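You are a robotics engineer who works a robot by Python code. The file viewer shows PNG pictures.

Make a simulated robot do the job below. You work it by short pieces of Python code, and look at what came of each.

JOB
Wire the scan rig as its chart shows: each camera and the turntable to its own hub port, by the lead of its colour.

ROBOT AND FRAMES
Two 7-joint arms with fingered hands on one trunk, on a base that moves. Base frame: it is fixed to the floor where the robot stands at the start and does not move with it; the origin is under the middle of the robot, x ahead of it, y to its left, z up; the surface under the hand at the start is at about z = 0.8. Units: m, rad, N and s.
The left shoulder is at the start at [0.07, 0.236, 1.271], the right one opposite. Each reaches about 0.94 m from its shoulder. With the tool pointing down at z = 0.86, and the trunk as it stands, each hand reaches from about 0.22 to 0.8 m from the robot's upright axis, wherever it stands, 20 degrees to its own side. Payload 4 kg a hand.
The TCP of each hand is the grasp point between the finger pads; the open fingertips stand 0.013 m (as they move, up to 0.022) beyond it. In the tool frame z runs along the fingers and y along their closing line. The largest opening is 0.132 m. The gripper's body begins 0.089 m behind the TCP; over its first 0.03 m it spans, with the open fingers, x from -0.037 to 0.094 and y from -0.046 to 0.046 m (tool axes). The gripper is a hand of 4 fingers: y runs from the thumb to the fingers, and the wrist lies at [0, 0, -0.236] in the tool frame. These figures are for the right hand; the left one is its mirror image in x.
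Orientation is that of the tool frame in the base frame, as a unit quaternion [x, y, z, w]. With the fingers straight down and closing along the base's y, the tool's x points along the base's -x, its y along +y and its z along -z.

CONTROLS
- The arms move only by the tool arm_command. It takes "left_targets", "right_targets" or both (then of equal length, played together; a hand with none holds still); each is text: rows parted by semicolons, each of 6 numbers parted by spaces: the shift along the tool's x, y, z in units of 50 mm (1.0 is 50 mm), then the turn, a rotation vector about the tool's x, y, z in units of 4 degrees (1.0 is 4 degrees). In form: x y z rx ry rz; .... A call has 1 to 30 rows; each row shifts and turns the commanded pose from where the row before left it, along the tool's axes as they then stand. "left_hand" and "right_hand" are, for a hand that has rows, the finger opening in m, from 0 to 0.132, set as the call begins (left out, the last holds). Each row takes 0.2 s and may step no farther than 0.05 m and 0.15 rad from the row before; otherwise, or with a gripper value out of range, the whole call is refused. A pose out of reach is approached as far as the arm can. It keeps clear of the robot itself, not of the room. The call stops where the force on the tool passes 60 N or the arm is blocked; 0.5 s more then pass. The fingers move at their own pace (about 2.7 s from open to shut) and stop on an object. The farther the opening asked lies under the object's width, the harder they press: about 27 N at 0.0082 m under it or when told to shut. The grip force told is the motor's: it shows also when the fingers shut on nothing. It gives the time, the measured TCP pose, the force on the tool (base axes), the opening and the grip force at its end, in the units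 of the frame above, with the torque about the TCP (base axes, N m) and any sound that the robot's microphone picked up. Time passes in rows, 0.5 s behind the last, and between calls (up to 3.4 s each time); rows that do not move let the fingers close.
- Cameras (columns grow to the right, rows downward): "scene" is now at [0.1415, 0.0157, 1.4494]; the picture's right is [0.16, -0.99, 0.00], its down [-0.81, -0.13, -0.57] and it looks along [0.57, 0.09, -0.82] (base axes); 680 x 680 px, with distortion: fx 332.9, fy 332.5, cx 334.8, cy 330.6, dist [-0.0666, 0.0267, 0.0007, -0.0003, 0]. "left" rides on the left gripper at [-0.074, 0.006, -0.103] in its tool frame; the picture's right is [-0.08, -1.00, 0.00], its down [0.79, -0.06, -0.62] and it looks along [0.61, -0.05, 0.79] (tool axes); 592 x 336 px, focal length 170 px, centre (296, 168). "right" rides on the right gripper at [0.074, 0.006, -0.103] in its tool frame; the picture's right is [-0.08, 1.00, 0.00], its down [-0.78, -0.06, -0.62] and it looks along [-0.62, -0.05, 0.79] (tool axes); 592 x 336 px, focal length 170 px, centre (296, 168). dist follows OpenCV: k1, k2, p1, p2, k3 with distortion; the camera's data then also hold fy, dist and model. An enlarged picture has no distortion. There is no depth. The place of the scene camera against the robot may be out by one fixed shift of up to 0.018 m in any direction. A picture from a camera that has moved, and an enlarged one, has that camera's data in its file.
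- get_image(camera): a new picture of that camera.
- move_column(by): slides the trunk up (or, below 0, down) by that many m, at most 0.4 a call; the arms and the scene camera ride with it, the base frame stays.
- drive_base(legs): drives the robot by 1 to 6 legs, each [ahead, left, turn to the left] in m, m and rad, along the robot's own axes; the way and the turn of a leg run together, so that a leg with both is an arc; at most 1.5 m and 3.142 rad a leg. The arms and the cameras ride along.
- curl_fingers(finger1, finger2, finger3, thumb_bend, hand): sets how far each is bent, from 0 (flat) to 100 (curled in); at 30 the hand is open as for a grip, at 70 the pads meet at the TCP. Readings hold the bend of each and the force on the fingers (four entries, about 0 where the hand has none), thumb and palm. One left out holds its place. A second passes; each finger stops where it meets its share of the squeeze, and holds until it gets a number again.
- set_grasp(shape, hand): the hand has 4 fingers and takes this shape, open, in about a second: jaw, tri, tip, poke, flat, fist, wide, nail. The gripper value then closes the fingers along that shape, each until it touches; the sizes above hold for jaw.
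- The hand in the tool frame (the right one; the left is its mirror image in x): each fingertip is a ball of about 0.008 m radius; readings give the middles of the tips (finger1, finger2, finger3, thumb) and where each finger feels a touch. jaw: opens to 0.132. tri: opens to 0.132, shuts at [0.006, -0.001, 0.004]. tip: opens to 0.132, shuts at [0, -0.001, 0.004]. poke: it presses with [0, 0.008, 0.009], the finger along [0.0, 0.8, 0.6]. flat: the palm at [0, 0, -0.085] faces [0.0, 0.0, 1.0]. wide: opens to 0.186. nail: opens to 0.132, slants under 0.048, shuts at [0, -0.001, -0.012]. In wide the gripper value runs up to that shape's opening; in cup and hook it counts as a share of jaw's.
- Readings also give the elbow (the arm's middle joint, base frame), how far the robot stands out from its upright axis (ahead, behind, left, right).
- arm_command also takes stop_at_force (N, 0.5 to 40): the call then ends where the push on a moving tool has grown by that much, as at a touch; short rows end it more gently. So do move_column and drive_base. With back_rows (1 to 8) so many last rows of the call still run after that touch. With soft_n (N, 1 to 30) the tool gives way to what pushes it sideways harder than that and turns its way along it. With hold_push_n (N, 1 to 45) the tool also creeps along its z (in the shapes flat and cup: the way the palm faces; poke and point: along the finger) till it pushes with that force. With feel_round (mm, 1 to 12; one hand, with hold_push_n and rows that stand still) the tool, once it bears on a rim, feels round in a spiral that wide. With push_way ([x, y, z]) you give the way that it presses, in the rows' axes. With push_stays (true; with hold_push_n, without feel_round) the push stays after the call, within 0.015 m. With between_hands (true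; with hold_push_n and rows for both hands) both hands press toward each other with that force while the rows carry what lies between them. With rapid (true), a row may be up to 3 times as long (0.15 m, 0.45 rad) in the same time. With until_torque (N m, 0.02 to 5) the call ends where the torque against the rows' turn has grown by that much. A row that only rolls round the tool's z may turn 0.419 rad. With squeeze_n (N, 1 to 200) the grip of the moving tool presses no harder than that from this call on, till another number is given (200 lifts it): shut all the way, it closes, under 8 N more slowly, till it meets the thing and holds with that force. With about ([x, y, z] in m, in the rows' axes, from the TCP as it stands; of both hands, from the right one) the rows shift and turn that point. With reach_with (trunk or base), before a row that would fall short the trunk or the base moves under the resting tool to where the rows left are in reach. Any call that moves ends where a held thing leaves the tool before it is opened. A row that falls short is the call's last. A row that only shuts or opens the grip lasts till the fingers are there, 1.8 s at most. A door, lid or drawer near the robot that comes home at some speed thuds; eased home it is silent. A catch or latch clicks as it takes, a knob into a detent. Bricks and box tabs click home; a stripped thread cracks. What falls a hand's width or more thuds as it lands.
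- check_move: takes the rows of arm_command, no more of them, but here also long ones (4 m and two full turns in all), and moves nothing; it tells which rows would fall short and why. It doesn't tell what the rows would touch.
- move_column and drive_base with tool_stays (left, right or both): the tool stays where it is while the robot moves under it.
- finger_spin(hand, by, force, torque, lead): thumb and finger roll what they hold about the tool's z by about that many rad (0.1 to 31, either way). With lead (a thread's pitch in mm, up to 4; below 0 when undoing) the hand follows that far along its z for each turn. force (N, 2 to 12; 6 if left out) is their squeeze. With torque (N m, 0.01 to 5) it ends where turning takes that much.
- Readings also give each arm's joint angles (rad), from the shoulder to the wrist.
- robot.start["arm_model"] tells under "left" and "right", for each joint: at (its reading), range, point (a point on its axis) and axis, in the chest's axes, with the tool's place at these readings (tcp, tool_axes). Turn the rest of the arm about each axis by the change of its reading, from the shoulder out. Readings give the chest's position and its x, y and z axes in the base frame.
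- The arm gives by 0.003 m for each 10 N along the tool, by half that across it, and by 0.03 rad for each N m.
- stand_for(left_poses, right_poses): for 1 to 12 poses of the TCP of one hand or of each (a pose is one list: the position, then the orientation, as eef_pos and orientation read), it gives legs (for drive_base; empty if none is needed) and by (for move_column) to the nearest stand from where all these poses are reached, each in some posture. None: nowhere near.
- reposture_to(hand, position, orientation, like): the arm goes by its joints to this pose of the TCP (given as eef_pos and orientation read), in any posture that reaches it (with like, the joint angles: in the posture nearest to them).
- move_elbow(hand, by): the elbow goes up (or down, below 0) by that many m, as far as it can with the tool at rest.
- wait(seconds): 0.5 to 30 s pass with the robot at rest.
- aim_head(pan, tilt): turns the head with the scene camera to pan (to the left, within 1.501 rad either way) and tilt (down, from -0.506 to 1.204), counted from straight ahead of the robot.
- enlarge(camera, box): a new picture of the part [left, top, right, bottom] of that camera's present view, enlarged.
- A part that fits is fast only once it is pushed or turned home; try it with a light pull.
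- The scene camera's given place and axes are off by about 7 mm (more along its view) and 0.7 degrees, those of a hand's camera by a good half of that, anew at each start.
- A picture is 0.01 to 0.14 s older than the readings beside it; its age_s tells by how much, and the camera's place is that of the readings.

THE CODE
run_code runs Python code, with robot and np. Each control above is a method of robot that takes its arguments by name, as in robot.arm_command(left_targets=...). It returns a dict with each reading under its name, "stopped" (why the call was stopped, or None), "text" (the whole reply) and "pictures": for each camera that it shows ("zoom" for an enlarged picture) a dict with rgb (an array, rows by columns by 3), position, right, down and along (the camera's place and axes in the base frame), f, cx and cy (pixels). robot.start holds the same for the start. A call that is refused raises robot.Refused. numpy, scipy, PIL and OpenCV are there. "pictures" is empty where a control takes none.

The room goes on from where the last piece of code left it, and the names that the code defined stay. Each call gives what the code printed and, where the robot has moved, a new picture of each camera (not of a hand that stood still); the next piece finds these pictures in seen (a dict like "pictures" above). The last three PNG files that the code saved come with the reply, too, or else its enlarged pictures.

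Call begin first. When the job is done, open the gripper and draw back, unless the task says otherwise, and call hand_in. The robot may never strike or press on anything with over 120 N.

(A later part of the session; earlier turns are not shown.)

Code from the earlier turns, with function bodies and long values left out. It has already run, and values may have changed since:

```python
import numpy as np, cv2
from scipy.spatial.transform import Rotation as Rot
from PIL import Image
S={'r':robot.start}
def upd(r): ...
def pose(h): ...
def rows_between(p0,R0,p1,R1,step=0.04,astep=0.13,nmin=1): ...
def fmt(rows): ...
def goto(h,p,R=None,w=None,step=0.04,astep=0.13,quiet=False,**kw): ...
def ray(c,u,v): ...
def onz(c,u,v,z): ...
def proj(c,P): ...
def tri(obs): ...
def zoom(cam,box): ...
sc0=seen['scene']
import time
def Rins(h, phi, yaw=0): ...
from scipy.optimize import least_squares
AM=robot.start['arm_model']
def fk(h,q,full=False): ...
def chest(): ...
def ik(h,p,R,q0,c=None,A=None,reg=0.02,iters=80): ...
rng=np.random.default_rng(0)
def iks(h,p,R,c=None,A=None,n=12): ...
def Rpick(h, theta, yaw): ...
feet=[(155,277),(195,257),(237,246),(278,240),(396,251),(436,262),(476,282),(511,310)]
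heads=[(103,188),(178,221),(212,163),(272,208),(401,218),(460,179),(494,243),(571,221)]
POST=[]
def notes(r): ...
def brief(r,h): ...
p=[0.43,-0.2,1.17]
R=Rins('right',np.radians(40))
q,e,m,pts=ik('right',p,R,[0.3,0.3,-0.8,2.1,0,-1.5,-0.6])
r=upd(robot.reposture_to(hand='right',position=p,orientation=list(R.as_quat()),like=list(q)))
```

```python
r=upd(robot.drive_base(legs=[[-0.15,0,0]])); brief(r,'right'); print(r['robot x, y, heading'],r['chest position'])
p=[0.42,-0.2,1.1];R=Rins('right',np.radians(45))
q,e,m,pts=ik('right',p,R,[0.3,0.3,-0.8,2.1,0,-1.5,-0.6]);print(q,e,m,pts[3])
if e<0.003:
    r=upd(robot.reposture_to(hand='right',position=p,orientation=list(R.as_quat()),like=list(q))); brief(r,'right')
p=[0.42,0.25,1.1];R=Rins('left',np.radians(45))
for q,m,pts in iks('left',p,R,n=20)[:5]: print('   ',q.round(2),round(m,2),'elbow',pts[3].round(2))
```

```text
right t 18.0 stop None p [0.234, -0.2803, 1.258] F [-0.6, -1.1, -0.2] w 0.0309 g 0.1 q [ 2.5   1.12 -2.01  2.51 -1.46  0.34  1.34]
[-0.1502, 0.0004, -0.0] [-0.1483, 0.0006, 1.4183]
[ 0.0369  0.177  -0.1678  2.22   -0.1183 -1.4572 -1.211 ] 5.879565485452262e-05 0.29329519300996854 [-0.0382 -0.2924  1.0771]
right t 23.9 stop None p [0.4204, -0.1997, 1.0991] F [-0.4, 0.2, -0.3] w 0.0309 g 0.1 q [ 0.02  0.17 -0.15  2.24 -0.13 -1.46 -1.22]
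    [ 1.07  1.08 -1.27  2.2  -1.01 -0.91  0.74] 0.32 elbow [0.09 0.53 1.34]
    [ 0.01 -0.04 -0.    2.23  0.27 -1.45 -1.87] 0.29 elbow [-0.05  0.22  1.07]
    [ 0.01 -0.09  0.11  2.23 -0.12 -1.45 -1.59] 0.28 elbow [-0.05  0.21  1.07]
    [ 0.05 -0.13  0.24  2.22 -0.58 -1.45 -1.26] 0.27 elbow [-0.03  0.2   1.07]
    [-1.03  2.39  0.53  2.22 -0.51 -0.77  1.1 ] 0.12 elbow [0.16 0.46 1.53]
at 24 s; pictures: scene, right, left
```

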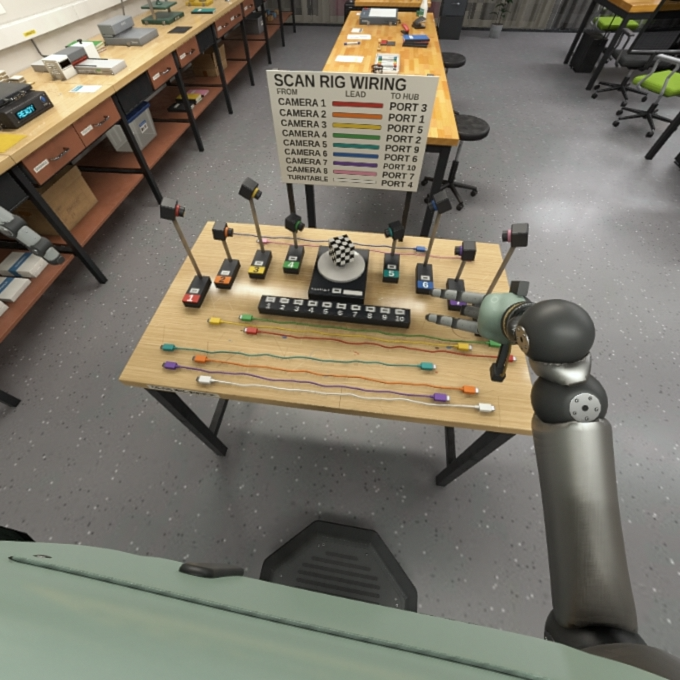

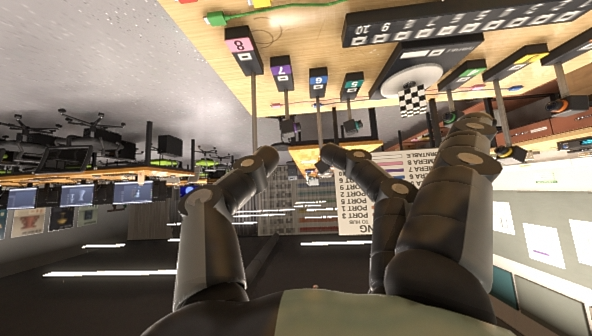

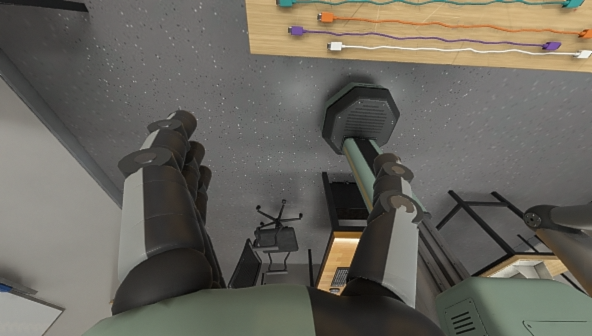

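```python
p=[0.42,0.25,1.1];R=Rins('left',np.radians(45))
q,e,m,pts=ik('left',p,R,[0.02,0.17,-0.15,2.24,-0.13,-1.46,-1.22],reg=0.001);print(q,e,m,pts[3])
try:
    r=upd(robot.reposture_to(hand='left',position=p,orientation=list(R.as_quat()),like=list(q))); brief(r,'left')
except robot.Refused as ex: print(ex)
r=upd(robot.set_grasp(shape='tip',hand='left'))
r=upd(robot.arm_command(left_targets='0 0 0 0 0 0',left_hand=0.03))
print(r['left_fingertips'])
```

```text
[ 0.0147 -0.0978  0.1357  2.2278 -0.2101 -1.4514 -1.5273] 7.424146157594978e-06 0.28543181571471044 [-0.0452  0.2067  1.0724]
left t 30.2 stop None p [0.4197, 0.25, 1.0991] F [-0.3, -0.6, 0.6] w 0.1319 g 0.0 q [ 0.01 -0.13  0.18  2.24 -0.28 -1.46 -1.51]
[[-0.0233, 0.099, -0.0093], [0.0, 0.0203, 0.0041], [0.0228, 0.099, -0.009], [0.0004, -0.0258, 0.0037]]
at 34 s; pictures: scene, left
```

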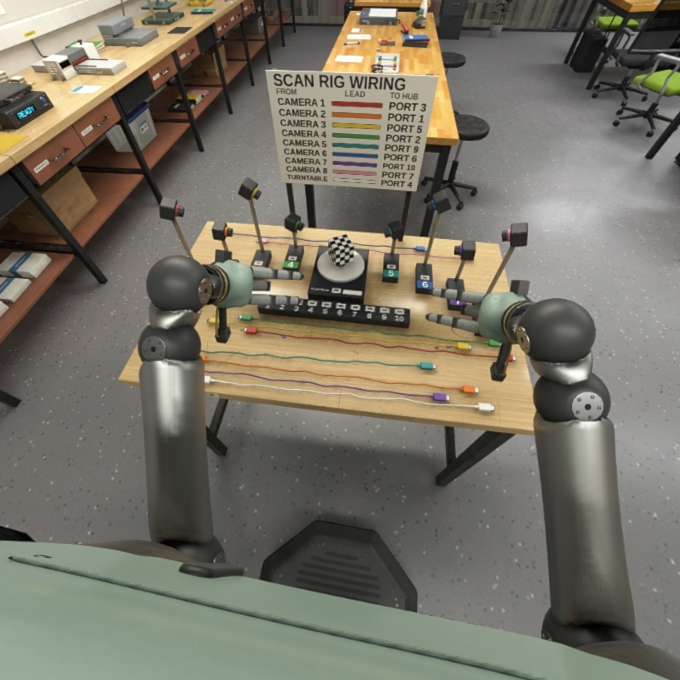

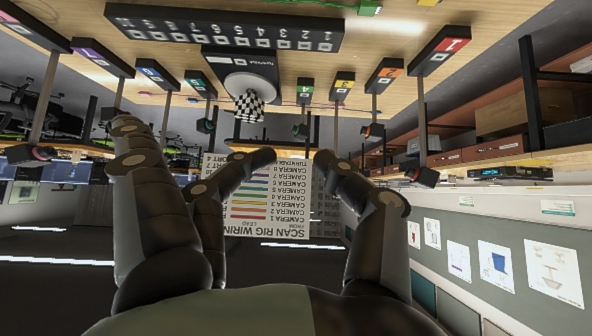

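```python
for b in [0,15,50,70,85,100]:
    r=upd(robot.curl_fingers(finger1=b,finger3=b,hand='right'))
    if b==50: r=upd(robot.wait(seconds=1))
    print(b,r['time'],r['right_bend'],r['right_fingertips'],r['right_width'],r['right_shape'],r['right_finger forces'])
notes(r)
```

```text
0 34.5 [0.0, 61.0, 0.0, 61.0] [[0.0226, 0.1021, -0.0113], [-0.0006, 0.0229, 0.0047], [-0.0232, 0.1017, -0.0126], [0.0003, -0.0253, 0.0043]] 0.1152 fingers [0.0, 0.1, 0.0, 0.0, 0.0, 0.1]
15 35.7 [13.0, 61.0, 13.0, 61.0] [[0.0228, 0.091, -0.0046], [-0.0006, 0.0229, 0.0047], [-0.0224, 0.0919, -0.0039], [0.0003, -0.0253, 0.0043]] 0.1043 fingers [0.0, 0.0, 0.0, 0.0, 0.0, 0.0]
50 38.0 [50.0, 61.0, 50.0, 61.0] [[0.0232, 0.0419, 0.0047], [-0.0006, 0.0229, 0.0047], [-0.0224, 0.0414, 0.0047], [0.0003, -0.0253, 0.0043]] 0.0552 fingers [0.1, 0.0, 0.0, 0.0, 0.1, 0.0]
70 39.2 [68.0, 61.0, 68.0, 61.0] [[0.0227, 0.0113, 0.0064], [-0.0006, 0.0229, 0.0047], [-0.0233, 0.0115, 0.0058], [0.0003, -0.0253, 0.0043]] 0.0282 fingers [0.1, 0.0, 0.1, 0.1, 0.0, 0.0]
85 40.5 [83.0, 61.0, 83.0, 61.0] [[0.0226, -0.0123, -0.0141], [-0.0006, 0.0229, 0.0047], [-0.0234, -0.0125, -0.0135], [0.0003, -0.0253, 0.0043]] 0.0166 fingers [0.0, 0.0, 0.1, 0.0, 0.1, 0.0]
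100 41.8 [98.0, 61.0, 98.0, 38.0] [[0.0231, -0.0231, -0.0393], [-0.0006, 0.0229, 0.0047], [-0.0231, -0.0226, -0.039], [-0.0005, -0.0247, 0.0022]] 0.0337 fingers [0.0, 0.0, 0.1, 0.0, 0.0, 0.1]
at 42 s; pictures: scene
```

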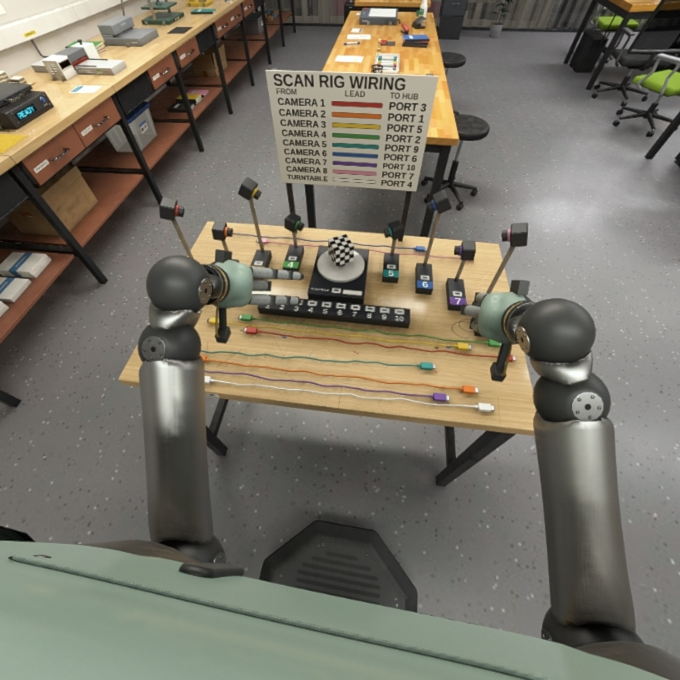

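```python
r=upd(robot.wait(seconds=1)); print(r['right_bend'],r['right_fingertips'])
# side view: right hand pointing to +y, tool x toward the head camera
z=np.array([0.15,1,-0.25]);z/=np.linalg.norm(z); x=np.array([-0.5,0,0.85]); x-=z*(x@z); x/=np.linalg.norm(x)
r=goto('left',[0.42,0.4,1.1])
R=Rpick('right',np.radians(55),np.pi/2)
r=goto('right',[0.42,-0.1,1.05],Rot.from_euler('z',-np.pi/4)*Rins('right',np.radians(0)))
r=goto('right',[0.40,0.05,1.05],R)
robot.enlarge(camera='scene',box=[200,230,500,530]);
```

```text
[100.0, 61.0, 100.0, 37.0] [[0.0233, -0.0218, -0.0446], [-0.0006, 0.0229, 0.0047], [-0.0231, -0.0218, -0.0441], [0.0008, -0.025, 0.0039]]
left t 45.4 stop stopped in row 4 (right hand): the arm was blocked; the commanded pose is now the measured one p [0.4181, 0.3362, 1.1023] F [0.3, -0.2, -0.7] w 0.0303 g 0.0 q [ 0.21 -0.2   0.25  2.18  0.97 -1.55 -2.86]
  >> left hand out of reach, approached as far as the arm can: row 4 (row 4: the arm would meet the robot's body; short by 0.02 m and 0.0 rad)
  >> the left upper arm leant on something, up to 26 N
  >> stops so far: 1
  >> stopped in row 4 (right hand): the arm was blocked; the commanded pose is now the measured one
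right t 45.9 stop stopped in row 1 (left hand): the arm was blocked (arm near the robot's body); the commanded pose is now the measured one p [0.42, -0.2008, 1.1003] F [0.2, 0.6, -0.5] w 0.0383 g 0.1 q [ 0.02  0.16 -0.14  2.24 -0.18 -1.46 -1.19]
  >> stops so far: 2
  >> stopped in row 1 (left hand): the arm was blocked (arm near the robot's body); the commanded pose is now the measured one
right t 48.5 stop stopped in row 9 (left hand): the arm was blocked (arm near the robot's body); the commanded pose is now the measured one p [0.4124, -0.1008, 1.0802] F [-0.1, 0.3, 0.3] w 0.0383 g 0.0 q [ 0.3  -0.1  -0.22  1.96  0.33 -1.94 -1.  ]
  >> right hand out of reach, approached as far as the arm can: row 9 (row 9: the arm would meet the robot's body; short by 0.005 m and 0.035 rad)
  >> stops so far: 3
  >> stopped in row 9 (left hand): the arm was blocked (arm near the robot's body); the commanded pose is now the measured one
at 48 s; pictures: scene, right, left, 045_zoom.png
```

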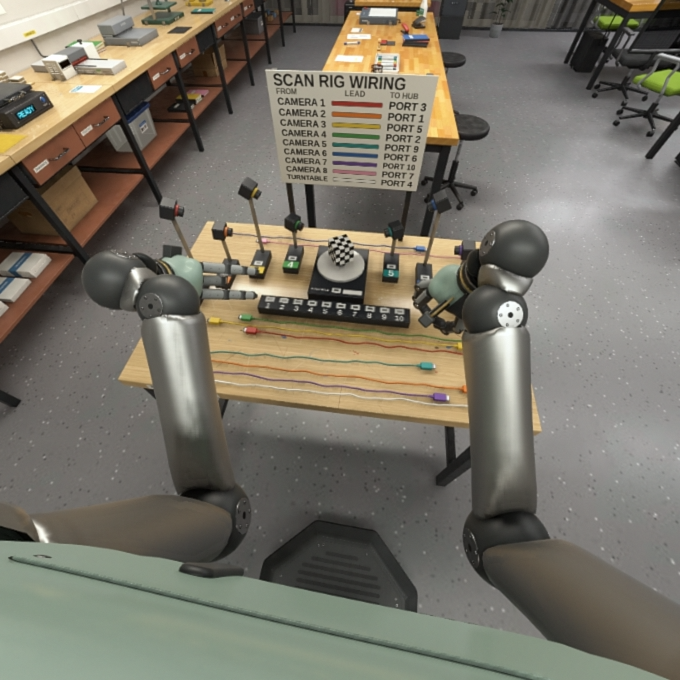

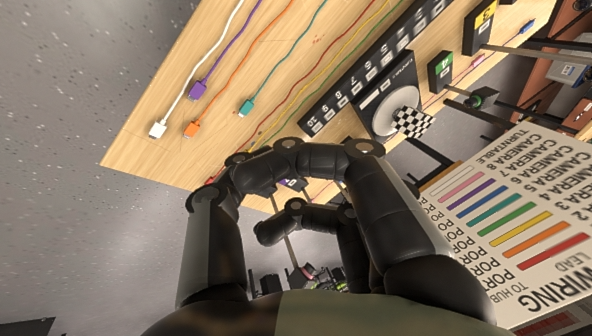

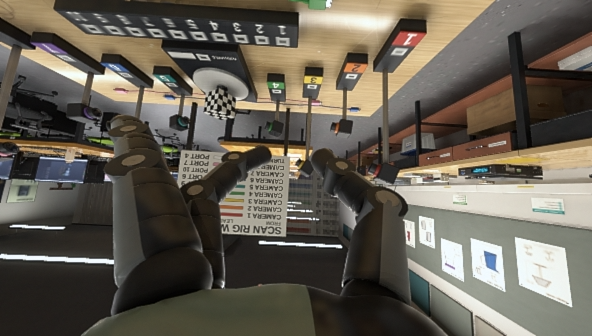

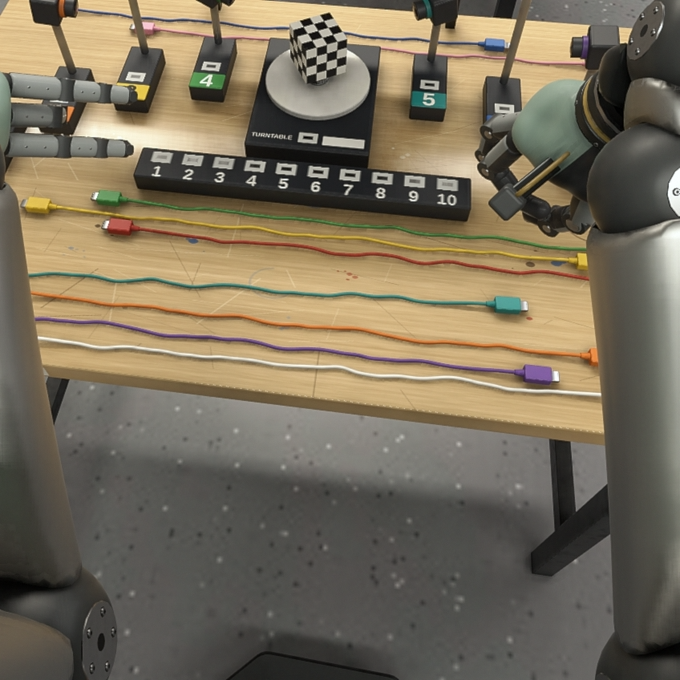

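```python
print(S['r']['left_joint angles'],S['r']['right_joint angles'],S['r']['left_elbow'],S['r']['right_elbow'])
def ik2(h,p,R,q0,j2=None,c=None,A=None):
    # IK with a wish for joint 2 (elbow out)
    if c is None: c,A=chest()
    if A is None: A=np.eye(3)
    pt=A.T@(np.array(p)-c); Rt=A.T@R.as_matrix(); rg=np.array(AM[h]['range'])
    mid=rg.mean(1); half=(rg[:,1]-rg[:,0])/2
    def f(q):
        P,Rm=fk(h,q)
        return np.r_[(pt-P)*10,3*cv2.Rodrigues(Rt@Rm.T)[0][:,0],0.03*(q[1]-j2) if j2 is not None else 0,0.03*((q-mid)/half)**8]
    s=least_squares(f,np.clip(q0,rg[:,0]+1e-3,rg[:,1]-1e-3),bounds=(rg[:,0],rg[:,1]))
    q=s.x;P,Rm,pts,axs=fk(h,q,True)
    return q,np.linalg.norm(s.fun[:6])/10,np.min(np.minimum(q-rg[:,0],rg[:,1]-q)),c+pts@A.T
p=[0.42,0.30,1.08];R=Rins('left',np.radians(45))
q,e,m,pts=ik2('left',p,R,[0.4,0.6,-0.8,2.2,-0.2,-1.3,-0.5],0.7);print(q,e,m,pts[3])
try:
    r=upd(robot.reposture_to(hand='left',position=p,orientation=list(R.as_quat()),like=list(q))); brief(r,'left')
except robot.Refused as ex: print(ex)
```

```text
[0.202, -0.19, 0.248, 2.18, 0.974, -1.557, -2.857] [0.295, -0.103, -0.223, 1.965, 0.332, -1.941, -1.002] [0.0198, 0.1771, 1.0882] [0.05, -0.1943, 1.0942]
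[ 0.1548  0.7736 -0.1111  2.1421 -1.1329 -0.99    0.1025] 1.5065636297361374e-05 0.3332079316364043 [-0.01    0.473   1.1744]
left t 53.1 stop None p [0.4205, 0.3001, 1.0797] F [0.1, 0.6, -0.5] w 0.0303 g 0.0 q [ 0.17  0.78 -0.12  2.16 -1.15 -0.99  0.14]
  >> stops so far: 3
at 53 s; pictures: scene, left
```

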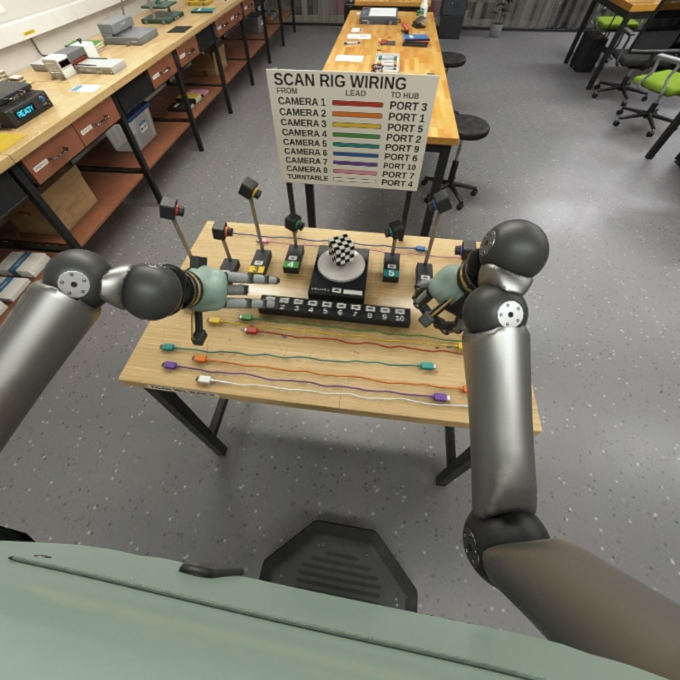

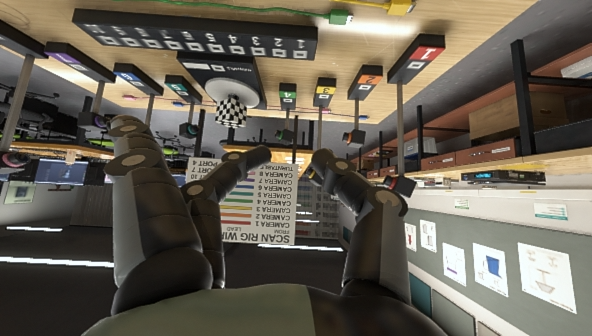

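```python
p=[0.42,-0.05,1.05];R=Rpick('right',np.radians(45),np.pi/2)
q,e,m,pts=ik2('right',p,R,[0.69,0.65,-1.32,1.7,-0.64,-0.15,2.26],0.8);print(q,e,m,pts[3])
try:
    r=upd(robot.reposture_to(hand='right',position=p,orientation=list(R.as_quat()),like=list(q))); brief(r,'right')
except robot.Refused as ex: print(ex)
p0,R0=pose('right')
r=robot.check_move(right_targets=fmt(rows_between(p0,R0,[0.45,0.0,0.9],R)));print(r)
r=robot.check_move(right_targets=fmt(rows_between(p0,R0,[0.45,0.6,0.9],R)));print(r)
robot.enlarge(camera='scene',box=[250,230,500,480]);
```

```text
[ 1.1444  0.6883 -1.3167  1.493  -0.9924  0.2685  2.3102] 2.824523244387737e-06 0.4736784581333854 [ 0.185  -0.433   1.3053]
right t 58.1 stop None p [0.4193, -0.0507, 1.0493] F [-0.4, 0.4, 0.8] w 0.0383 g 0.1 q [ 1.11  0.7  -1.25  1.51 -1.02  0.24  2.3 ]
  >> stops so far: 3
{'stopped': None, 'text': 'every row is in reach\nright fingertips at the last pose, as now bent (base frame): [[0.428, -0.014, 0.948], [0.473, 0.004, 0.897], [0.429, -0.047, 0.915], [0.425, 0.003, 0.898]]', 'every row is in reach': '', 'right fingertips at the last pose, as now bent (base frame)': [[0.428, -0.014, 0.948], [0.473, 0.004, 0.897], [0.429, -0.047, 0.915], [0.425, 0.003, 0.898]], 'pictures': {}}
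{'stopped': None, 'text': "right hand would fall short: row 10, 11, 12, 13, 14, 15, 16, 17 (row 10: the arm would meet the robot's body; short by 0.04 m and 0.0 rad; no clear posture reaches the last pose from here; it does with the base 0.0 m ahead and 0.3 to the left and the trunk moved by -0.3; with reach_with the robot looks for a place from which the rows are in reach)\nright fingertips at the last pose, as now bent (base frame): [[0.426, 0.585, 0.946], [0.471, 0.604, 0.895], [0.427, 0.553, 0.914], [0.423, 0.603, 0.896]]", 'right hand would fall short': "row 10, 11, 12, 13, 14, 15, 16, 17 (row 10: the arm would meet the robot's body; short by 0.04 m and 0.0 rad; no clear posture reaches the last pose from here; it does with the base 0.0 m ahead and 0.3 to the left and the trunk moved by -0.3; with reach_with the robot looks for a place from which the rows are in reach)", 'right fingertips at the last pose, as now bent (base frame)': [[0.426, 0.585, 0.946], [0.471, 0.604, 0.895], [0.427, 0.553, 0.914], [0.423, 0.603, 0.896]], 'pictures': {}}
at 58 s; pictures: scene, right, 052_zoom.png
```

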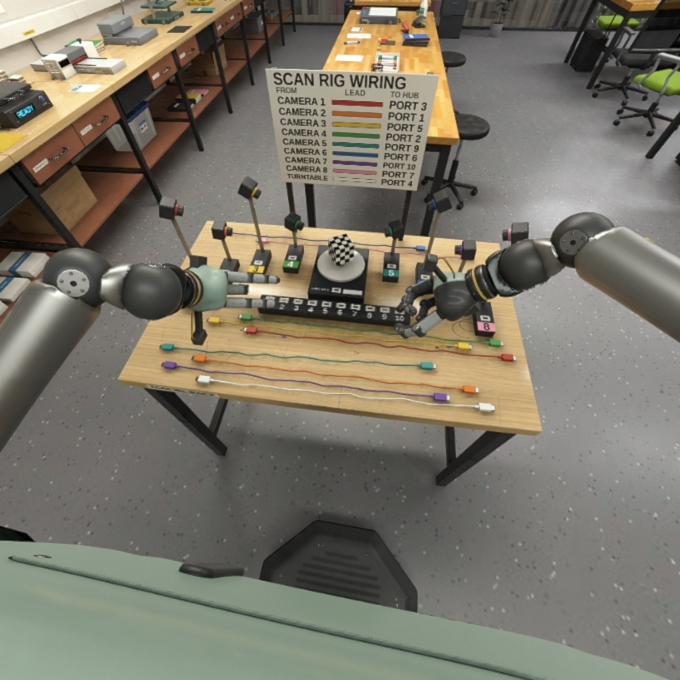

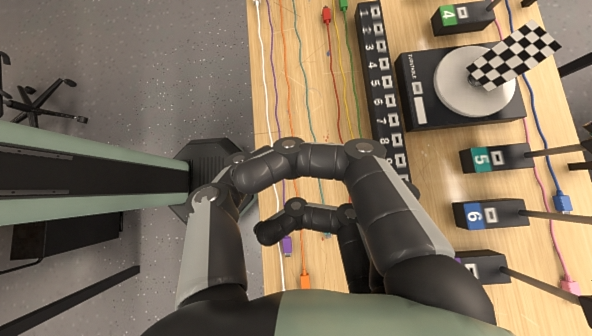

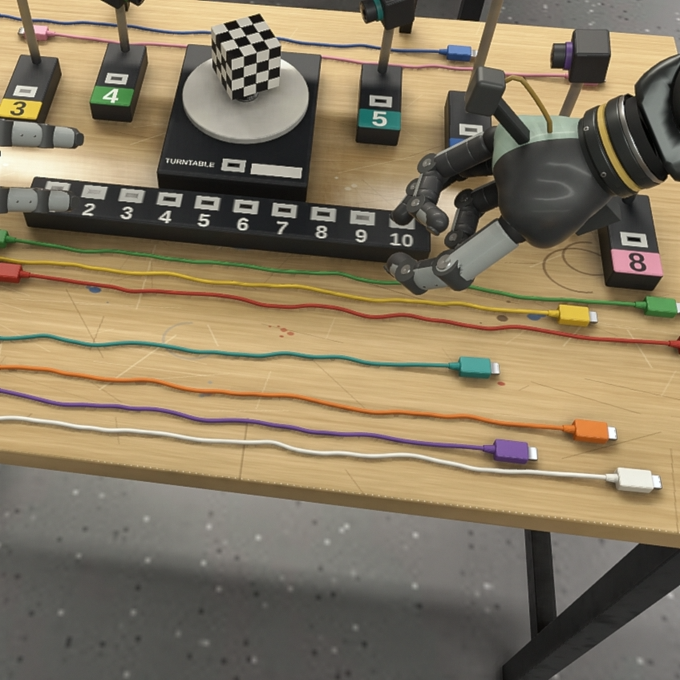

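```python
def toolcam(h,c):
    p,R=pose(h); d=dict(c)
    d['position']=R.inv().apply(c['position']-p)
    for k in ('right','down','along'): d[k]=R.inv().apply(c[k])
    return d
def onx(c,u,v,x):
    o,d=ray(c,u,v); return o+d*(x-o[0])/d[0]
tc=toolcam('right',seen['right']); print({k:tc[k] for k in ('position','right','down','along')})
for u,v in [(348,212),(296,206),(268,231)]: print('f3 joints',onx(tc,u,v,-0.014))
for u,v in [(362,146),(290,144)]: print('f1 joints',onx(tc,u,v,0.033))
r=upd(robot.curl_fingers(finger1=0,hand='right'))
for i in range(3): r=upd(robot.wait(seconds=1)); print(r['right_bend'],r['right_fingertips'])
for f2,th in [(55,55),(60,60),(65,65),(68,68),(62,62)]:
    r=upd(robot.curl_fingers(finger2=f2,thumb_bend=th,hand='right')); r=upd(robot.wait(seconds=0.5))
    print(f2,th,r['right_bend'],r['right_fingertips'],r['right_finger forces'])
Z=zoom('right',[180,90,420,290])
```

```text
{'position': array([ 0.0751,  0.0075, -0.1039]), 'right': array([-0.0783,  0.997 , -0.0016]), 'down': array([-0.7853, -0.0627, -0.6159]), 'along': array([-0.6141, -0.047 ,  0.7878])}
f3 joints [-0.014   0.0331 -0.0374]
f3 joints [-0.014   0.0006 -0.0305]
f3 joints [-0.014  -0.0159 -0.048 ]
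f1 joints [ 0.033   0.0345 -0.0366]
f1 joints [ 0.033   0.0013 -0.0303]
[46.0, 61.0, 100.0, 61.0] [[0.0233, 0.0489, 0.0012], [-0.0006, 0.0229, 0.0047], [-0.0231, -0.0218, -0.0441], [0.0008, -0.025, 0.0039]]
[28.0, 61.0, 100.0, 61.0] [[0.0231, 0.077, -0.0011], [-0.0006, 0.0229, 0.0047], [-0.0231, -0.0218, -0.0441], [0.0008, -0.025, 0.0039]]
[12.0, 61.0, 100.0, 61.0] [[0.0235, 0.0921, -0.0066], [-0.0006, 0.0229, 0.0047], [-0.0231, -0.0218, -0.0441], [0.0008, -0.025, 0.0039]]
55 55 [0.0, 55.0, 100.0, 55.0] [[0.0231, 0.1042, -0.0132], [-0.0003, 0.0315, 0.0051], [-0.0231, -0.0218, -0.0441], [-0.0001, -0.0343, 0.0044]] [0.0, 0.0, 0.0, 0.0, 0.0, 0.1]
60 60 [0.0, 60.0, 100.0, 60.0] [[0.0231, 0.1042, -0.0132], [0.0, 0.0252, 0.0049], [-0.0231, -0.0218, -0.0441], [0.0002, -0.0272, 0.0039]] [0.0, 0.1, 0.0, 0.1, 0.1, 0.1]
65 65 [0.0, 65.0, 100.0, 65.0] [[0.0231, 0.1042, -0.0132], [0.0, 0.016, 0.0056], [-0.0231, -0.0218, -0.0441], [-0.0001, -0.0182, 0.0042]] [0.1, 0.0, 0.0, 0.0, 0.1, 0.0]
68 68 [0.0, 68.0, 100.0, 68.0] [[0.0231, 0.1042, -0.0132], [0.0005, 0.0113, 0.0045], [-0.0231, -0.0218, -0.0441], [0.0007, -0.0132, 0.0039]] [0.0, 0.0, 0.0, 0.0, 0.1, 0.1]
62 62 [0.0, 62.0, 100.0, 62.0] [[0.0231, 0.1042, -0.0132], [-0.0002, 0.021, 0.0048], [-0.0231, -0.0218, -0.0441], [-0.0004, -0.0235, 0.0043]] [0.1, 0.1, 0.1, 0.1, 0.1, 0.0]
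at 70 s; pictures: scene, right, 068_zoom.png
```

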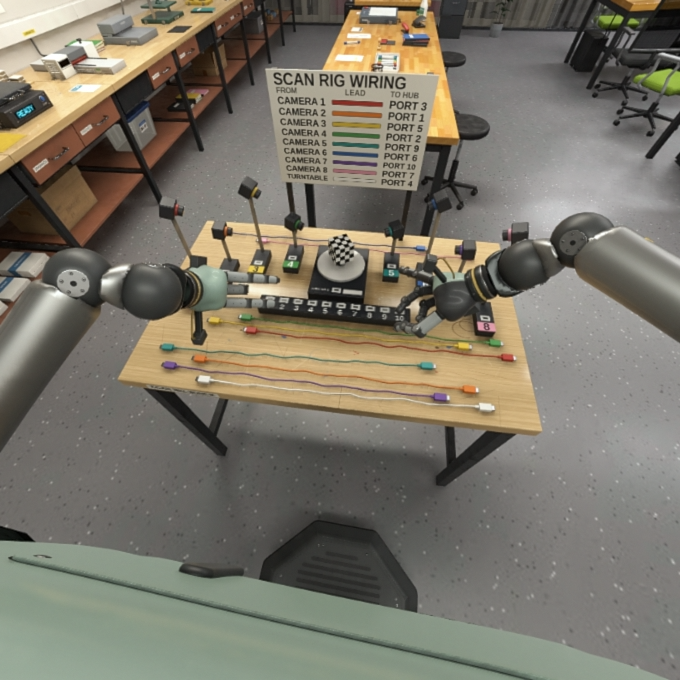

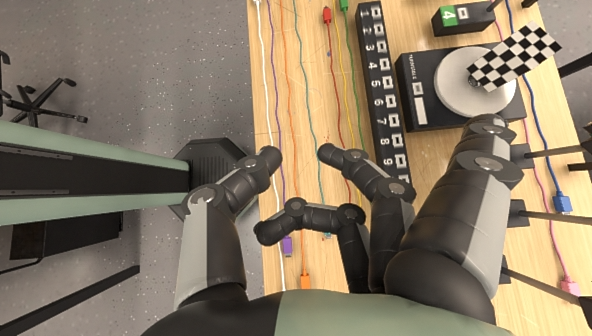

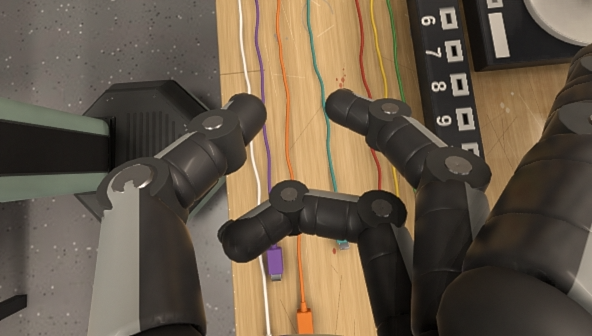

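```python
class Halt(Exception): pass
def guard(h):
    q=S['r'][h+'_joint angles']
    if q[1]<0.22:
        r=upd(robot.move_elbow(hand=h,by=0.06)); print('  elbow out',h,q[1],'->',r[h+'_joint angles'][1])
def goto(h,p=None,R=None,w=None,step=0.04,astep=0.13,quiet=True,chunk=6,check=True,hold=0,**kw):
    p0,R0=pose(h)
    if R is None: R=R0
    if p is None: p=p0
    rows=rows_between(p0,R0,np.array(p,float),R,step,astep)
    rows+= [np.zeros(6)]*hold
    for i in range(0,len(rows),chunk):
        a={h+'_targets':fmt(rows[i:i+chunk])}
        if check:
            c=robot.check_move(**a)
            if 'every row is in reach' not in c['text']: raise Halt(c['text'].split('\n')[0])
        if w is not None: a[h+'_hand']=w
        r=upd(robot.arm_command(**a,**kw))
        if r['stopped']:
            if 'stop_at_force' in kw: break
            brief(r,h); raise Halt(r['stopped'])
        if check and S['r'][h+'_joint angles'][1]<0.22 and S['r'][h+'_eef_pos'][2]>0.87: guard(h)
    if not quiet: brief(r,h)
    else: notes(r)
    return r
def notes(r):
    for l in r['text'].split('\n'):
        if not any(l.startswith(k) for k in ('left_','right_','time:','trunk travel','robot x','stands out','chest','head pan','stops so far')) and 'joints allow' not in l: print('  >>',l)
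def snap(cam):
    r=robot.get_image(camera=cam); upd(r); return r['pictures'][cam]
r=robot.get_image(camera='right'); print(r.keys(), r['text'][:300])
SOCK={}
for i in range(10): SOCK['p%d'%(i+1)]=np.array([0.6066+i*0.00136,0.3141-i*0.04348,0.83])
for n,(u,v) in dict(c1=(148,296),c2=(190,274),c3=(233,263),c4=(274,257),c5=(395,267),c6=(437,280),c7=(477,299),c8=(514,331),tt=(325,295)).items(): SOCK[n]=onz(sc0,u,v,0.83)
def rectify(c,P,half=(0.025,0.025),res=0.0002,ex=(1,0,0),ey=(0,1,0)):
    # picture up = +ex, picture left = +ey
    nx,ny=int(2*half[0]/res),int(2*half[1]/res)
    a=half[0]-(np.arange(nx)+0.5)*res; b=half[1]-(np.arange(ny)+0.5)*res
    G=np.array(P)+a[:,None,None]*np.array(ex)+b[None,:,None]*np.array(ey)
    uv=proj(c,G.reshape(-1,3)).reshape(nx,ny,2).astype(np.float32)
    im=cv2.remap(np.ascontiguousarray(c['rgb']),uv[...,0]+PO,uv[...,1]+PO,cv2.INTER_CUBIC)
    return im,(lambda col,row: np.array(P)+(half[0]-(row+0.5)*res)*np.array(ex)+(half[1]-(col+0.5)*res)*np.array(ey))
PO=-0.5
c=r['pictures']['right']
im,_=rectify(c,[0.61,0.12,0.83],(0.1,0.25),0.0005); Image.fromarray(im).save('a.png')
```

```text
dict_keys(['stopped', 'text', 'taken', 'pictures']) taken
at 70 s; pictures: a.png
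```

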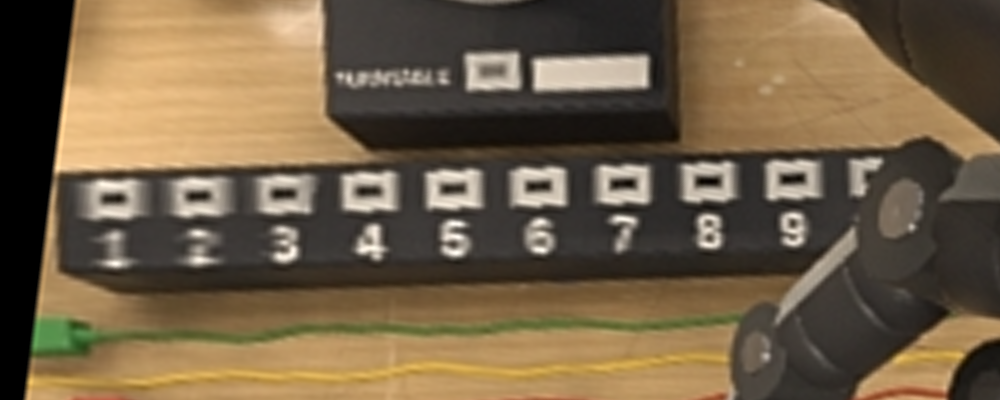

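```python
import os,glob
YAW=0.03
def zoomat(cam,c,P,half=0.03):
    u,v=proj(c,P)[0]; H,W=c['rgb'].shape[:2]
    d=(np.array(P)-c['position'])@c['along']
    if d<0.02 or not(5<u<W-5 and 5<v<H-5): return None
    hh=max(half/d*c['f'],H/12); hw=hh*W/H
    hh=min(hh,H/2);hw=min(hw,W/2)
    u=np.clip(u,hw,W-hw);v=np.clip(v,hh,H-hh)
    return zoom(cam,[round(u-hw),round(v-hh),round(u+hw),round(v+hh)])
def findsock(z,P,search=0.008,yaw=None):
    if yaw is None: yaw=YAW
    res=0.0002; ex=(np.cos(yaw),np.sin(yaw),0);ey=(-np.sin(yaw),np.cos(yaw),0)
    im,back=rectify(z,P,(0.0125+search,0.0175+search),res,ex,ey)
    g=cv2.GaussianBlur(im.min(2).astype(np.float32),(0,0),2)
    a=(np.arange(120)-59.5)*res;b=(np.arange(170)-84.5)*res
    A,B=np.meshgrid(np.abs(a),np.abs(b),indexing='ij')
    T=cv2.GaussianBlur(((A<0.009)&(B<0.0136)).astype(np.float32),(0,0),3)
    M=(~((A<0.0055)&(B<0.0095))).astype(np.float32)
    sc=np.nan_to_num(cv2.matchTemplate(g,T,cv2.TM_CCOEFF_NORMED,mask=M),nan=0,posinf=0,neginf=0)
    i,j=np.unravel_index(sc.argmax(),sc.shape)
    if not(0<i<sc.shape[0]-1 and 0<j<sc.shape[1]-1): return None,0,im
    di=(sc[i-1,j]-sc[i+1,j])/(2*(sc[i-1,j]-2*sc[i,j]+sc[i+1,j]));dj=(sc[i,j-1]-sc[i,j+1])/(2*(sc[i,j-1]-2*sc[i,j]+sc[i,j+1]))
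    return back(j+dj+84.5,i+di+59.5),sc[i,j],im
def lite(c): return {k:v for k,v in c.items() if k!='rgb'}
OBS=[]
def collect(h,names=None,search=0.012,minsc=0.9,verbose=True):
    c=snap(h); n=[]
    for k,P in SOCK.items():
        if names and k not in names: continue
        o=P-c['position']
        if np.linalg.norm(o)>0.45 or -o[2]/np.linalg.norm(o)<0.3: continue
        z=zoomat(h,c,P)
        if z is None: continue
        Q,s,im=findsock(z,P,search)
        if Q is not None and s>minsc:
            OBS.append(dict(h=h,k=k,c=lite(c),uv=proj(c,Q)[0],s=s,base=list(S['r']['robot x, y, heading']),t=S['r']['time'])); n.append(k+':%.2f'%s)
    if verbose: print(h,S['r'][h+'_eef_pos'],n)
def blank():
    # keep the reply short: no stray enlarged pictures
    Image.fromarray(np.zeros((8,8,3),np.uint8)).save('z.png')
t0=time.time()
goto('left',[0.32,0.45,1.12],quiet=False)
collect('right')
print(time.time()-t0)
goto('right',[0.50,0.0,0.98],Rpick('right',np.radians(43),np.radians(90)),quiet=False); collect('right')
goto('right',[0.52,0.05,0.93],Rpick('right',np.radians(25),np.radians(70)),quiet=False); collect('right')
print(time.time()-t0);blank()
```

```text
left t 71.0 stop None p [0.3177, 0.4489, 1.12] F [0.5, -1.0, -0.7] w 0.0303 g 0.0 q [-0.5   0.89  0.72  2.29 -1.19 -0.53  0.01]
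right [0.4201, -0.0499, 1.0506] ['p5:0.99', 'p6:0.99', 'p7:0.98', 'p8:0.98', 'p9:0.98']
9.281979322433472
right t 72.3 stop None p [0.5001, -0.0009, 0.9786] F [0.0, 0.3, -0.2] w 0.1147 g 0.0 q [ 1.18  0.31 -1.41  0.86 -1.01  0.37  2.07]
right [0.5001, -0.0009, 0.9786] ['p2:0.99', 'p3:0.99', 'p4:0.99', 'p5:0.98', 'p6:0.98', 'p7:0.98', 'tt:0.98']
  elbow out right 0.072 -> 0.056
right t 73.7 stop None p [0.5197, 0.051, 0.9296] F [-0.9, -0.6, 0.3] w 0.1147 g 0.0 q [ 1.18  0.07 -1.46  0.74 -0.97 -0.05  2.46]
right [0.5184, 0.0515, 0.9291] ['p5:0.98', 'p6:0.98', 'p7:0.98', 'p8:0.98', 'c5:0.98', 'c6:0.98', 'tt:0.98']
43.05539417266846
at 75 s; pictures: scene, right, left, z.png
```

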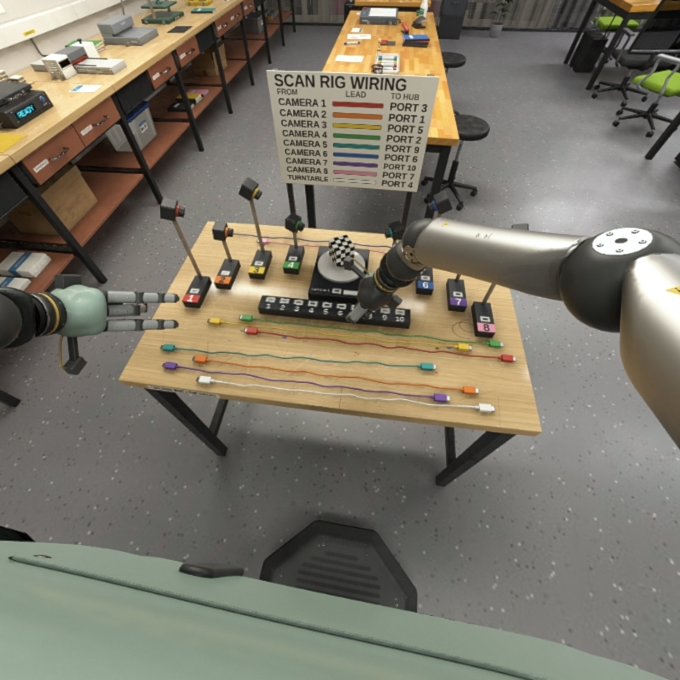

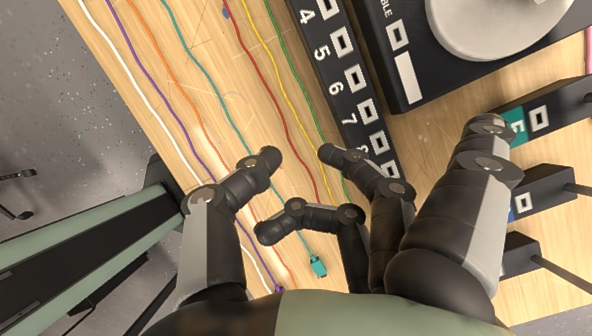

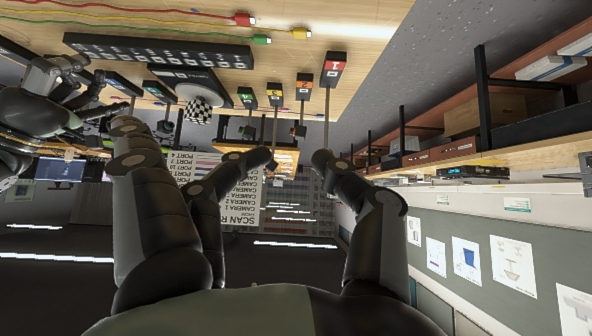

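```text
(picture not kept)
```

```python
def elbow_rel(h):
    c,A=chest(); e=A.T@(np.array(S['r'][h+'_elbow'])-c)
    if h=='right': e[1]*=-1
    return e
def danger(h):
    e=elbow_rel(h); return e[0]<0.24 and e[1]<0.235
def guard(h):
    if danger(h):
        e0=elbow_rel(h); p,R=pose(h); q0=np.array(S['r'][h+'_joint angles'])
        q,e,m,pts=ik2(h,p,R,q0,q0[1]+0.4)
        print('  elbow near body',h,e0,'-> like',q.round(2),e)
        r=upd(robot.reposture_to(hand=h,position=list(p),orientation=list(R.as_quat()),like=list(q)))
        print('  now',elbow_rel(h))
def goto(h,p=None,R=None,w=None,step=0.04,astep=0.13,quiet=True,chunk=5,check=True,hold=0,**kw):
    p0,R0=pose(h)
    if R is None: R=R0
    if p is None: p=p0
    rows=rows_between(p0,R0,np.array(p,float),R,step,astep)
    rows+= [np.zeros(6)]*hold
    if not check: chunk=30
    for i in range(0,len(rows),chunk):
        a={h+'_targets':fmt(rows[i:i+chunk])}
        if check:
            c=robot.check_move(**a)
            if 'every row is in reach' not in c['text']: raise Halt(c['text'].split('\n')[0])
        if w is not None: a[h+'_hand']=w
        r=upd(robot.arm_command(**a,**kw))
        if r['stopped']:
            if 'stop_at_force' in kw: break
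            brief(r,h); raise Halt(r['stopped'])
        if check and danger(h):
            if S['r'][h+'_eef_pos'][2]>0.9: guard(h)
            else: print('  elbow near the body',elbow_rel(h))
    if not quiet: brief(r,h); print('  elbow',elbow_rel(h))
    else: notes(r)
    return r
def drive_to(x,y,**kw):
    bx,by,bh=S['r']['robot x, y, heading']
    d=Rot.from_euler('z',-bh).apply([x-bx,y-by,0])
    r=upd(robot.drive_base(legs=[[float(d[0]),float(d[1]),float(-bh)]],**kw)); print('base',r['robot x, y, heading'],r['stopped']); notes(r)
    if r['stopped']: raise Halt(r['stopped'])
    return r
goto('right',[0.40,0.0,0.98])
drive_to(-0.05,0)
goto('right',[0.52,0.03,0.95],Rins('right',0,np.radians(-45)),quiet=False); collect('right')
goto('right',[0.55,0.03,0.93],Rins('right',np.radians(10),np.radians(0)),quiet=False); collect('right')
goto('right',[0.60,0.03,0.92],Rins('right',np.radians(45),np.radians(0)),quiet=False); collect('right')
goto('right',[0.58,0.10,0.95],Rins('right',np.radians(25),np.radians(25)),quiet=False); collect('right')
blank()
```

```text
base [-0.0486, 0.0038, -0.002] None
right t 82.9 stop None p [0.5198, 0.0322, 0.9489] F [0.2, -0.2, -0.2] w 0.1147 g 0.1 q [ 1.49 -0.07 -2.01  1.05 -1.14  0.13  1.96]
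  elbow [ 0.4097  0.1855 -0.044 ]
right [0.5198, 0.0322, 0.9489] ['p4:0.98', 'p5:0.98', 'p6:0.98', 'p7:0.98', 'p9:0.98', 'p10:0.98', 'tt:0.98']
right t 85.3 stop None p [0.5507, 0.0302, 0.9304] F [0.0, 0.2, 0.0] w 0.1147 g 0.1 q [ 1.54 -0.09 -2.2   1.13 -0.93  0.05  1.31]
  elbow [ 0.4074  0.1808 -0.0282]
right [0.5507, 0.0302, 0.9304] ['p3:0.98', 'p4:0.98', 'p5:0.98', 'p6:0.97', 'p7:0.97', 'p8:0.98', 'p10:0.98', 'c5:0.97']
right t 86.8 stop None p [0.5991, 0.0294, 0.9207] F [-0.4, 0.1, 0.9] w 0.1147 g 0.1 q [ 1.4  -0.03 -2.22  1.3  -0.73 -0.78  1.32]
  elbow [ 0.4047  0.202  -0.0778]
right [0.5991, 0.0294, 0.9207] ['p3:0.98', 'p4:0.98', 'p5:0.97', 'p6:0.97', 'p7:0.97', 'p8:0.97', 'p9:0.97', 'p10:0.97', 'c5:0.97', 'tt:0.97']
right t 88.4 stop None p [0.58, 0.0986, 0.95] F [0.1, 0.0, -0.6] w 0.1147 g 0.1 q [ 1.53 -0.08 -2.17  1.21 -0.73 -0.2   0.91]
  elbow [ 0.4107  0.1849 -0.0315]
right [0.58, 0.0986, 0.95] ['p1:0.97', 'p2:0.97', 'p3:0.97', 'p4:0.97', 'p5:0.97', 'p6:0.98', 'p7:0.98', 'p8:0.98', 'p9:0.98', 'p10:0.98', 'c5:0.97', 'tt:0.96']
at 88 s; pictures: scene, right, left, z.png
```

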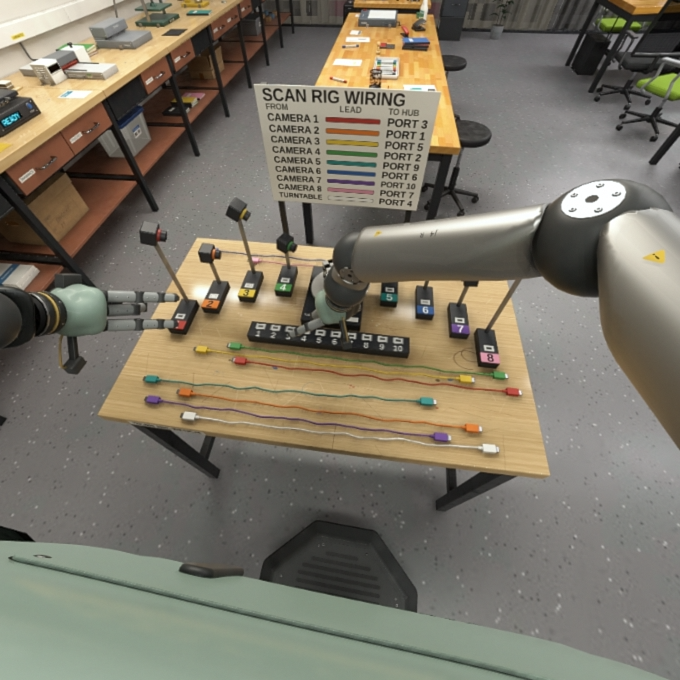

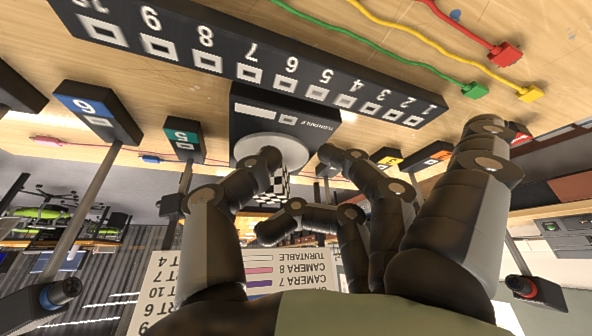

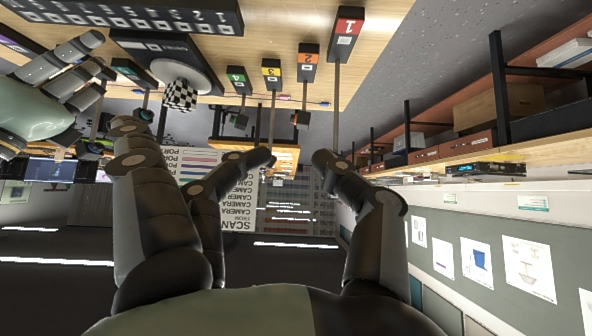

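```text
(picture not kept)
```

```python
HE={'right':np.zeros(6),'left':np.zeros(6),'scene':np.zeros(6)}
def corr(c,x):
    M=np.c_[c['right'],c['down'],c['along']]; d=dict(c)
    d['position']=np.array(c['position'])+M@x[:3]
    M2=M@cv2.Rodrigues(np.array(x[3:6],float))[0]
    d['right'],d['down'],d['along']=M2.T
    return d
def bundle(obs,hands,viewnoise=True):
    others=sorted({o['k'] for o in obs if o['k'][0]!='p'})
    views=sorted({(o['h'],o['t']) for o in obs})
    def unpack(x):
        he={h:x[6*i:6*i+6] for i,h in enumerate(hands)}; n=6*len(hands)
        hx,hy,hz,yaw,pitch=x[n:n+5]; P={}
        for i in range(10): P['p%d'%(i+1)]=np.array([hx+np.sin(yaw)*pitch*(i-4.5),hy-np.cos(yaw)*pitch*(i-4.5),hz])
        n+=5
        for i,k in enumerate(others): P[k]=x[n+3*i:n+3*i+3]
        n+=3*len(others)
        vn={v:x[n+6*i:n+6*i+6] for i,v in enumerate(views)}
        return he,P,vn
    def f(x):
        he,P,vn=unpack(x); r=[]
        cc={}
        for o in obs:
            v=(o['h'],o['t'])
            if v not in cc: cc[v]=corr(o['c'],he[o['h']]+vn[v])
            r+=list((proj(cc[v],P[o['k']])[0]-o['uv'])/0.1)
        for v in views: r+=list(vn[v]/np.array([.0004]*3+[.0015]*3))
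        for h in hands: r+=list(he[h]/np.array([.004]*3+[.008]*3))
        for k in others: r.append((P[k][2]-0.83)/0.02)
        return np.array(r)
    x0=np.r_[np.concatenate([HE[h] for h in hands]),0.612,0.118,0.83,0.03,0.043,np.concatenate([SOCK[k] for k in others]),np.zeros(6*len(views))]
    s=least_squares(f,x0,x_scale=0.001,loss='soft_l1',f_scale=2)
    he,P,vn=unpack(s.x); sd=np.sqrt(np.diag(np.linalg.inv(s.jac.T@s.jac)))
    print('rms px',np.sqrt(np.mean(s.fun[:2*len(obs)]**2))*0.1)
    for i,h in enumerate(hands): print(h,he[h],'sd',sd[6*i:6*i+6])
    n=6*len(hands);print('hub',s.x[n:n+5],sd[n:n+5])
    for k in others: print(k,P[k],sum(o['k']==k for o in obs))
    for v in views: print(v,(vn[v]*1000).round(1))
    return he,P,s.x[n+3]
he,P,yaw=bundle(OBS,['right'])
```

```text
rms px 0.04047712021280463
right [-0.0032  0.001   0.0024 -0.0028  0.0015 -0.0013] sd [0.0004 0.0006 0.0007 0.0014 0.0016 0.0013]
hub [0.6116 0.1192 0.8297 0.0318 0.0421] [0.0005 0.0005 0.0008 0.0018 0.0001]
c5 [ 0.7979 -0.0352  0.8299] 4
c6 [ 0.7661 -0.1412  0.83  ] 1
tt [0.6697 0.1211 0.8297] 5
('right', 71.0) [-0.1 -0.1  0.   0.4 -0.3 -0.2]
('right', 72.3) [ 0.  -0.1 -0.1  0.1  0.1 -1.8]
('right', 75.2) [ 0.1  0.2  0.1 -0.6  0.9  1.1]
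('right', 82.9) [ 0.3 -0.3  0.3  0.5  0.1 -0.5]
('right', 85.3) [-0.8 -0.1 -0.4  0.6 -0.5 -0.4]
('right', 86.8) [ 0.4 -0.1 -0.2  0.1 -0.4  0.3]
('right', 88.4) [-0.1  0.5  0.3 -1.2  0.2  1.5]
at 88 s; pictures: none, as the robot has not moved
```

```python
HE['right']=he['right'];SOCK.update(P);YAW=yaw
def relp(x,y,z):
    bx,by,bh=S['r']['robot x, y, heading']; return np.array([bx+x,by+y,z])
goto('right',[0.50,0.0,1.05],Rins('right',np.radians(35)))
goto('right',relp(0.50,-0.42,1.12),Rins('right',np.radians(45)),quiet=False)
r=upd(robot.curl_fingers(finger1=0,finger3=100,finger2=62,thumb_bend=62,hand='left'))
r=upd(robot.wait(seconds=4)); print(r['left_fingertips'],r['left_bend'])
goto('left',[0.50,0.30,1.0],Rins('left',np.radians(20)),quiet=False); collect('left')
goto('left',[0.56,0.25,0.93],Rins('left',np.radians(10),np.radians(0)),quiet=False); collect('left')
goto('left',[0.62,0.25,0.92],Rins('left',np.radians(45),np.radians(0)),quiet=False); collect('left')
blank()
```

```text
right t 95.3 stop None p [0.4487, -0.4162, 1.1175] F [-0.6, -0.1, -0.2] w 0.1147 g 0.0 q [ 1.75  1.73 -2.03  2.3  -0.6  -0.53  0.26]
  elbow [ 0.0456  0.5821 -0.0167]
[[-0.0229, 0.1032, -0.0124], [-0.0001, 0.0208, 0.005], [0.0236, -0.0223, -0.0445], [-0.0003, -0.0231, 0.0047]] [0.0, 62.0, 100.0, 62.0]
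left t 104.2 stop None p [0.5001, 0.3001, 1.0004] F [0.5, 1.2, 0.9] w 0.1141 g 0.1 q [ 0.66  0.87 -0.7   1.83 -1.47 -0.72  0.57]
  elbow [ 0.2318  0.4885 -0.1744]
left [0.5001, 0.3001, 1.0004] ['p1:0.97', 'p2:0.98', 'p3:0.98', 'p4:0.98', 'p5:0.98', 'p6:0.98', 'p7:0.98', 'p8:0.98', 'c2:0.97', 'tt:0.98']
left t 105.2 stop None p [0.5599, 0.2486, 0.9286] F [-0.4, -0.5, 0.2] w 0.1141 g 0.0 q [ 0.96  0.62 -1.09  1.3  -1.34 -0.57  0.45]
  elbow [ 0.3158  0.4162 -0.1604]
left [0.5599, 0.2486, 0.9286] ['p1:0.98', 'p2:0.98', 'p3:0.98', 'p4:0.98', 'p5:0.98', 'p6:0.98', 'p7:0.98', 'p9:0.98', 'p10:0.98', 'c2:0.98', 'tt:0.98']
left t 107.3 stop None p [0.6206, 0.2505, 0.9202] F [-0.5, 0.3, 0.5] w 0.1141 g 0.1 q [ 0.77  0.82 -1.32  1.57 -0.23 -0.75 -0.02]
  elbow [ 0.2521  0.4669 -0.1821]
left [0.6206, 0.2505, 0.9202] ['p1:0.97', 'p2:0.97', 'p3:0.97', 'p4:0.98', 'p5:0.98', 'p6:0.98', 'c2:0.97', 'c3:0.97', 'c4:0.97', 'tt:0.98']
at 107 s; pictures: scene, right, left, z.png
```

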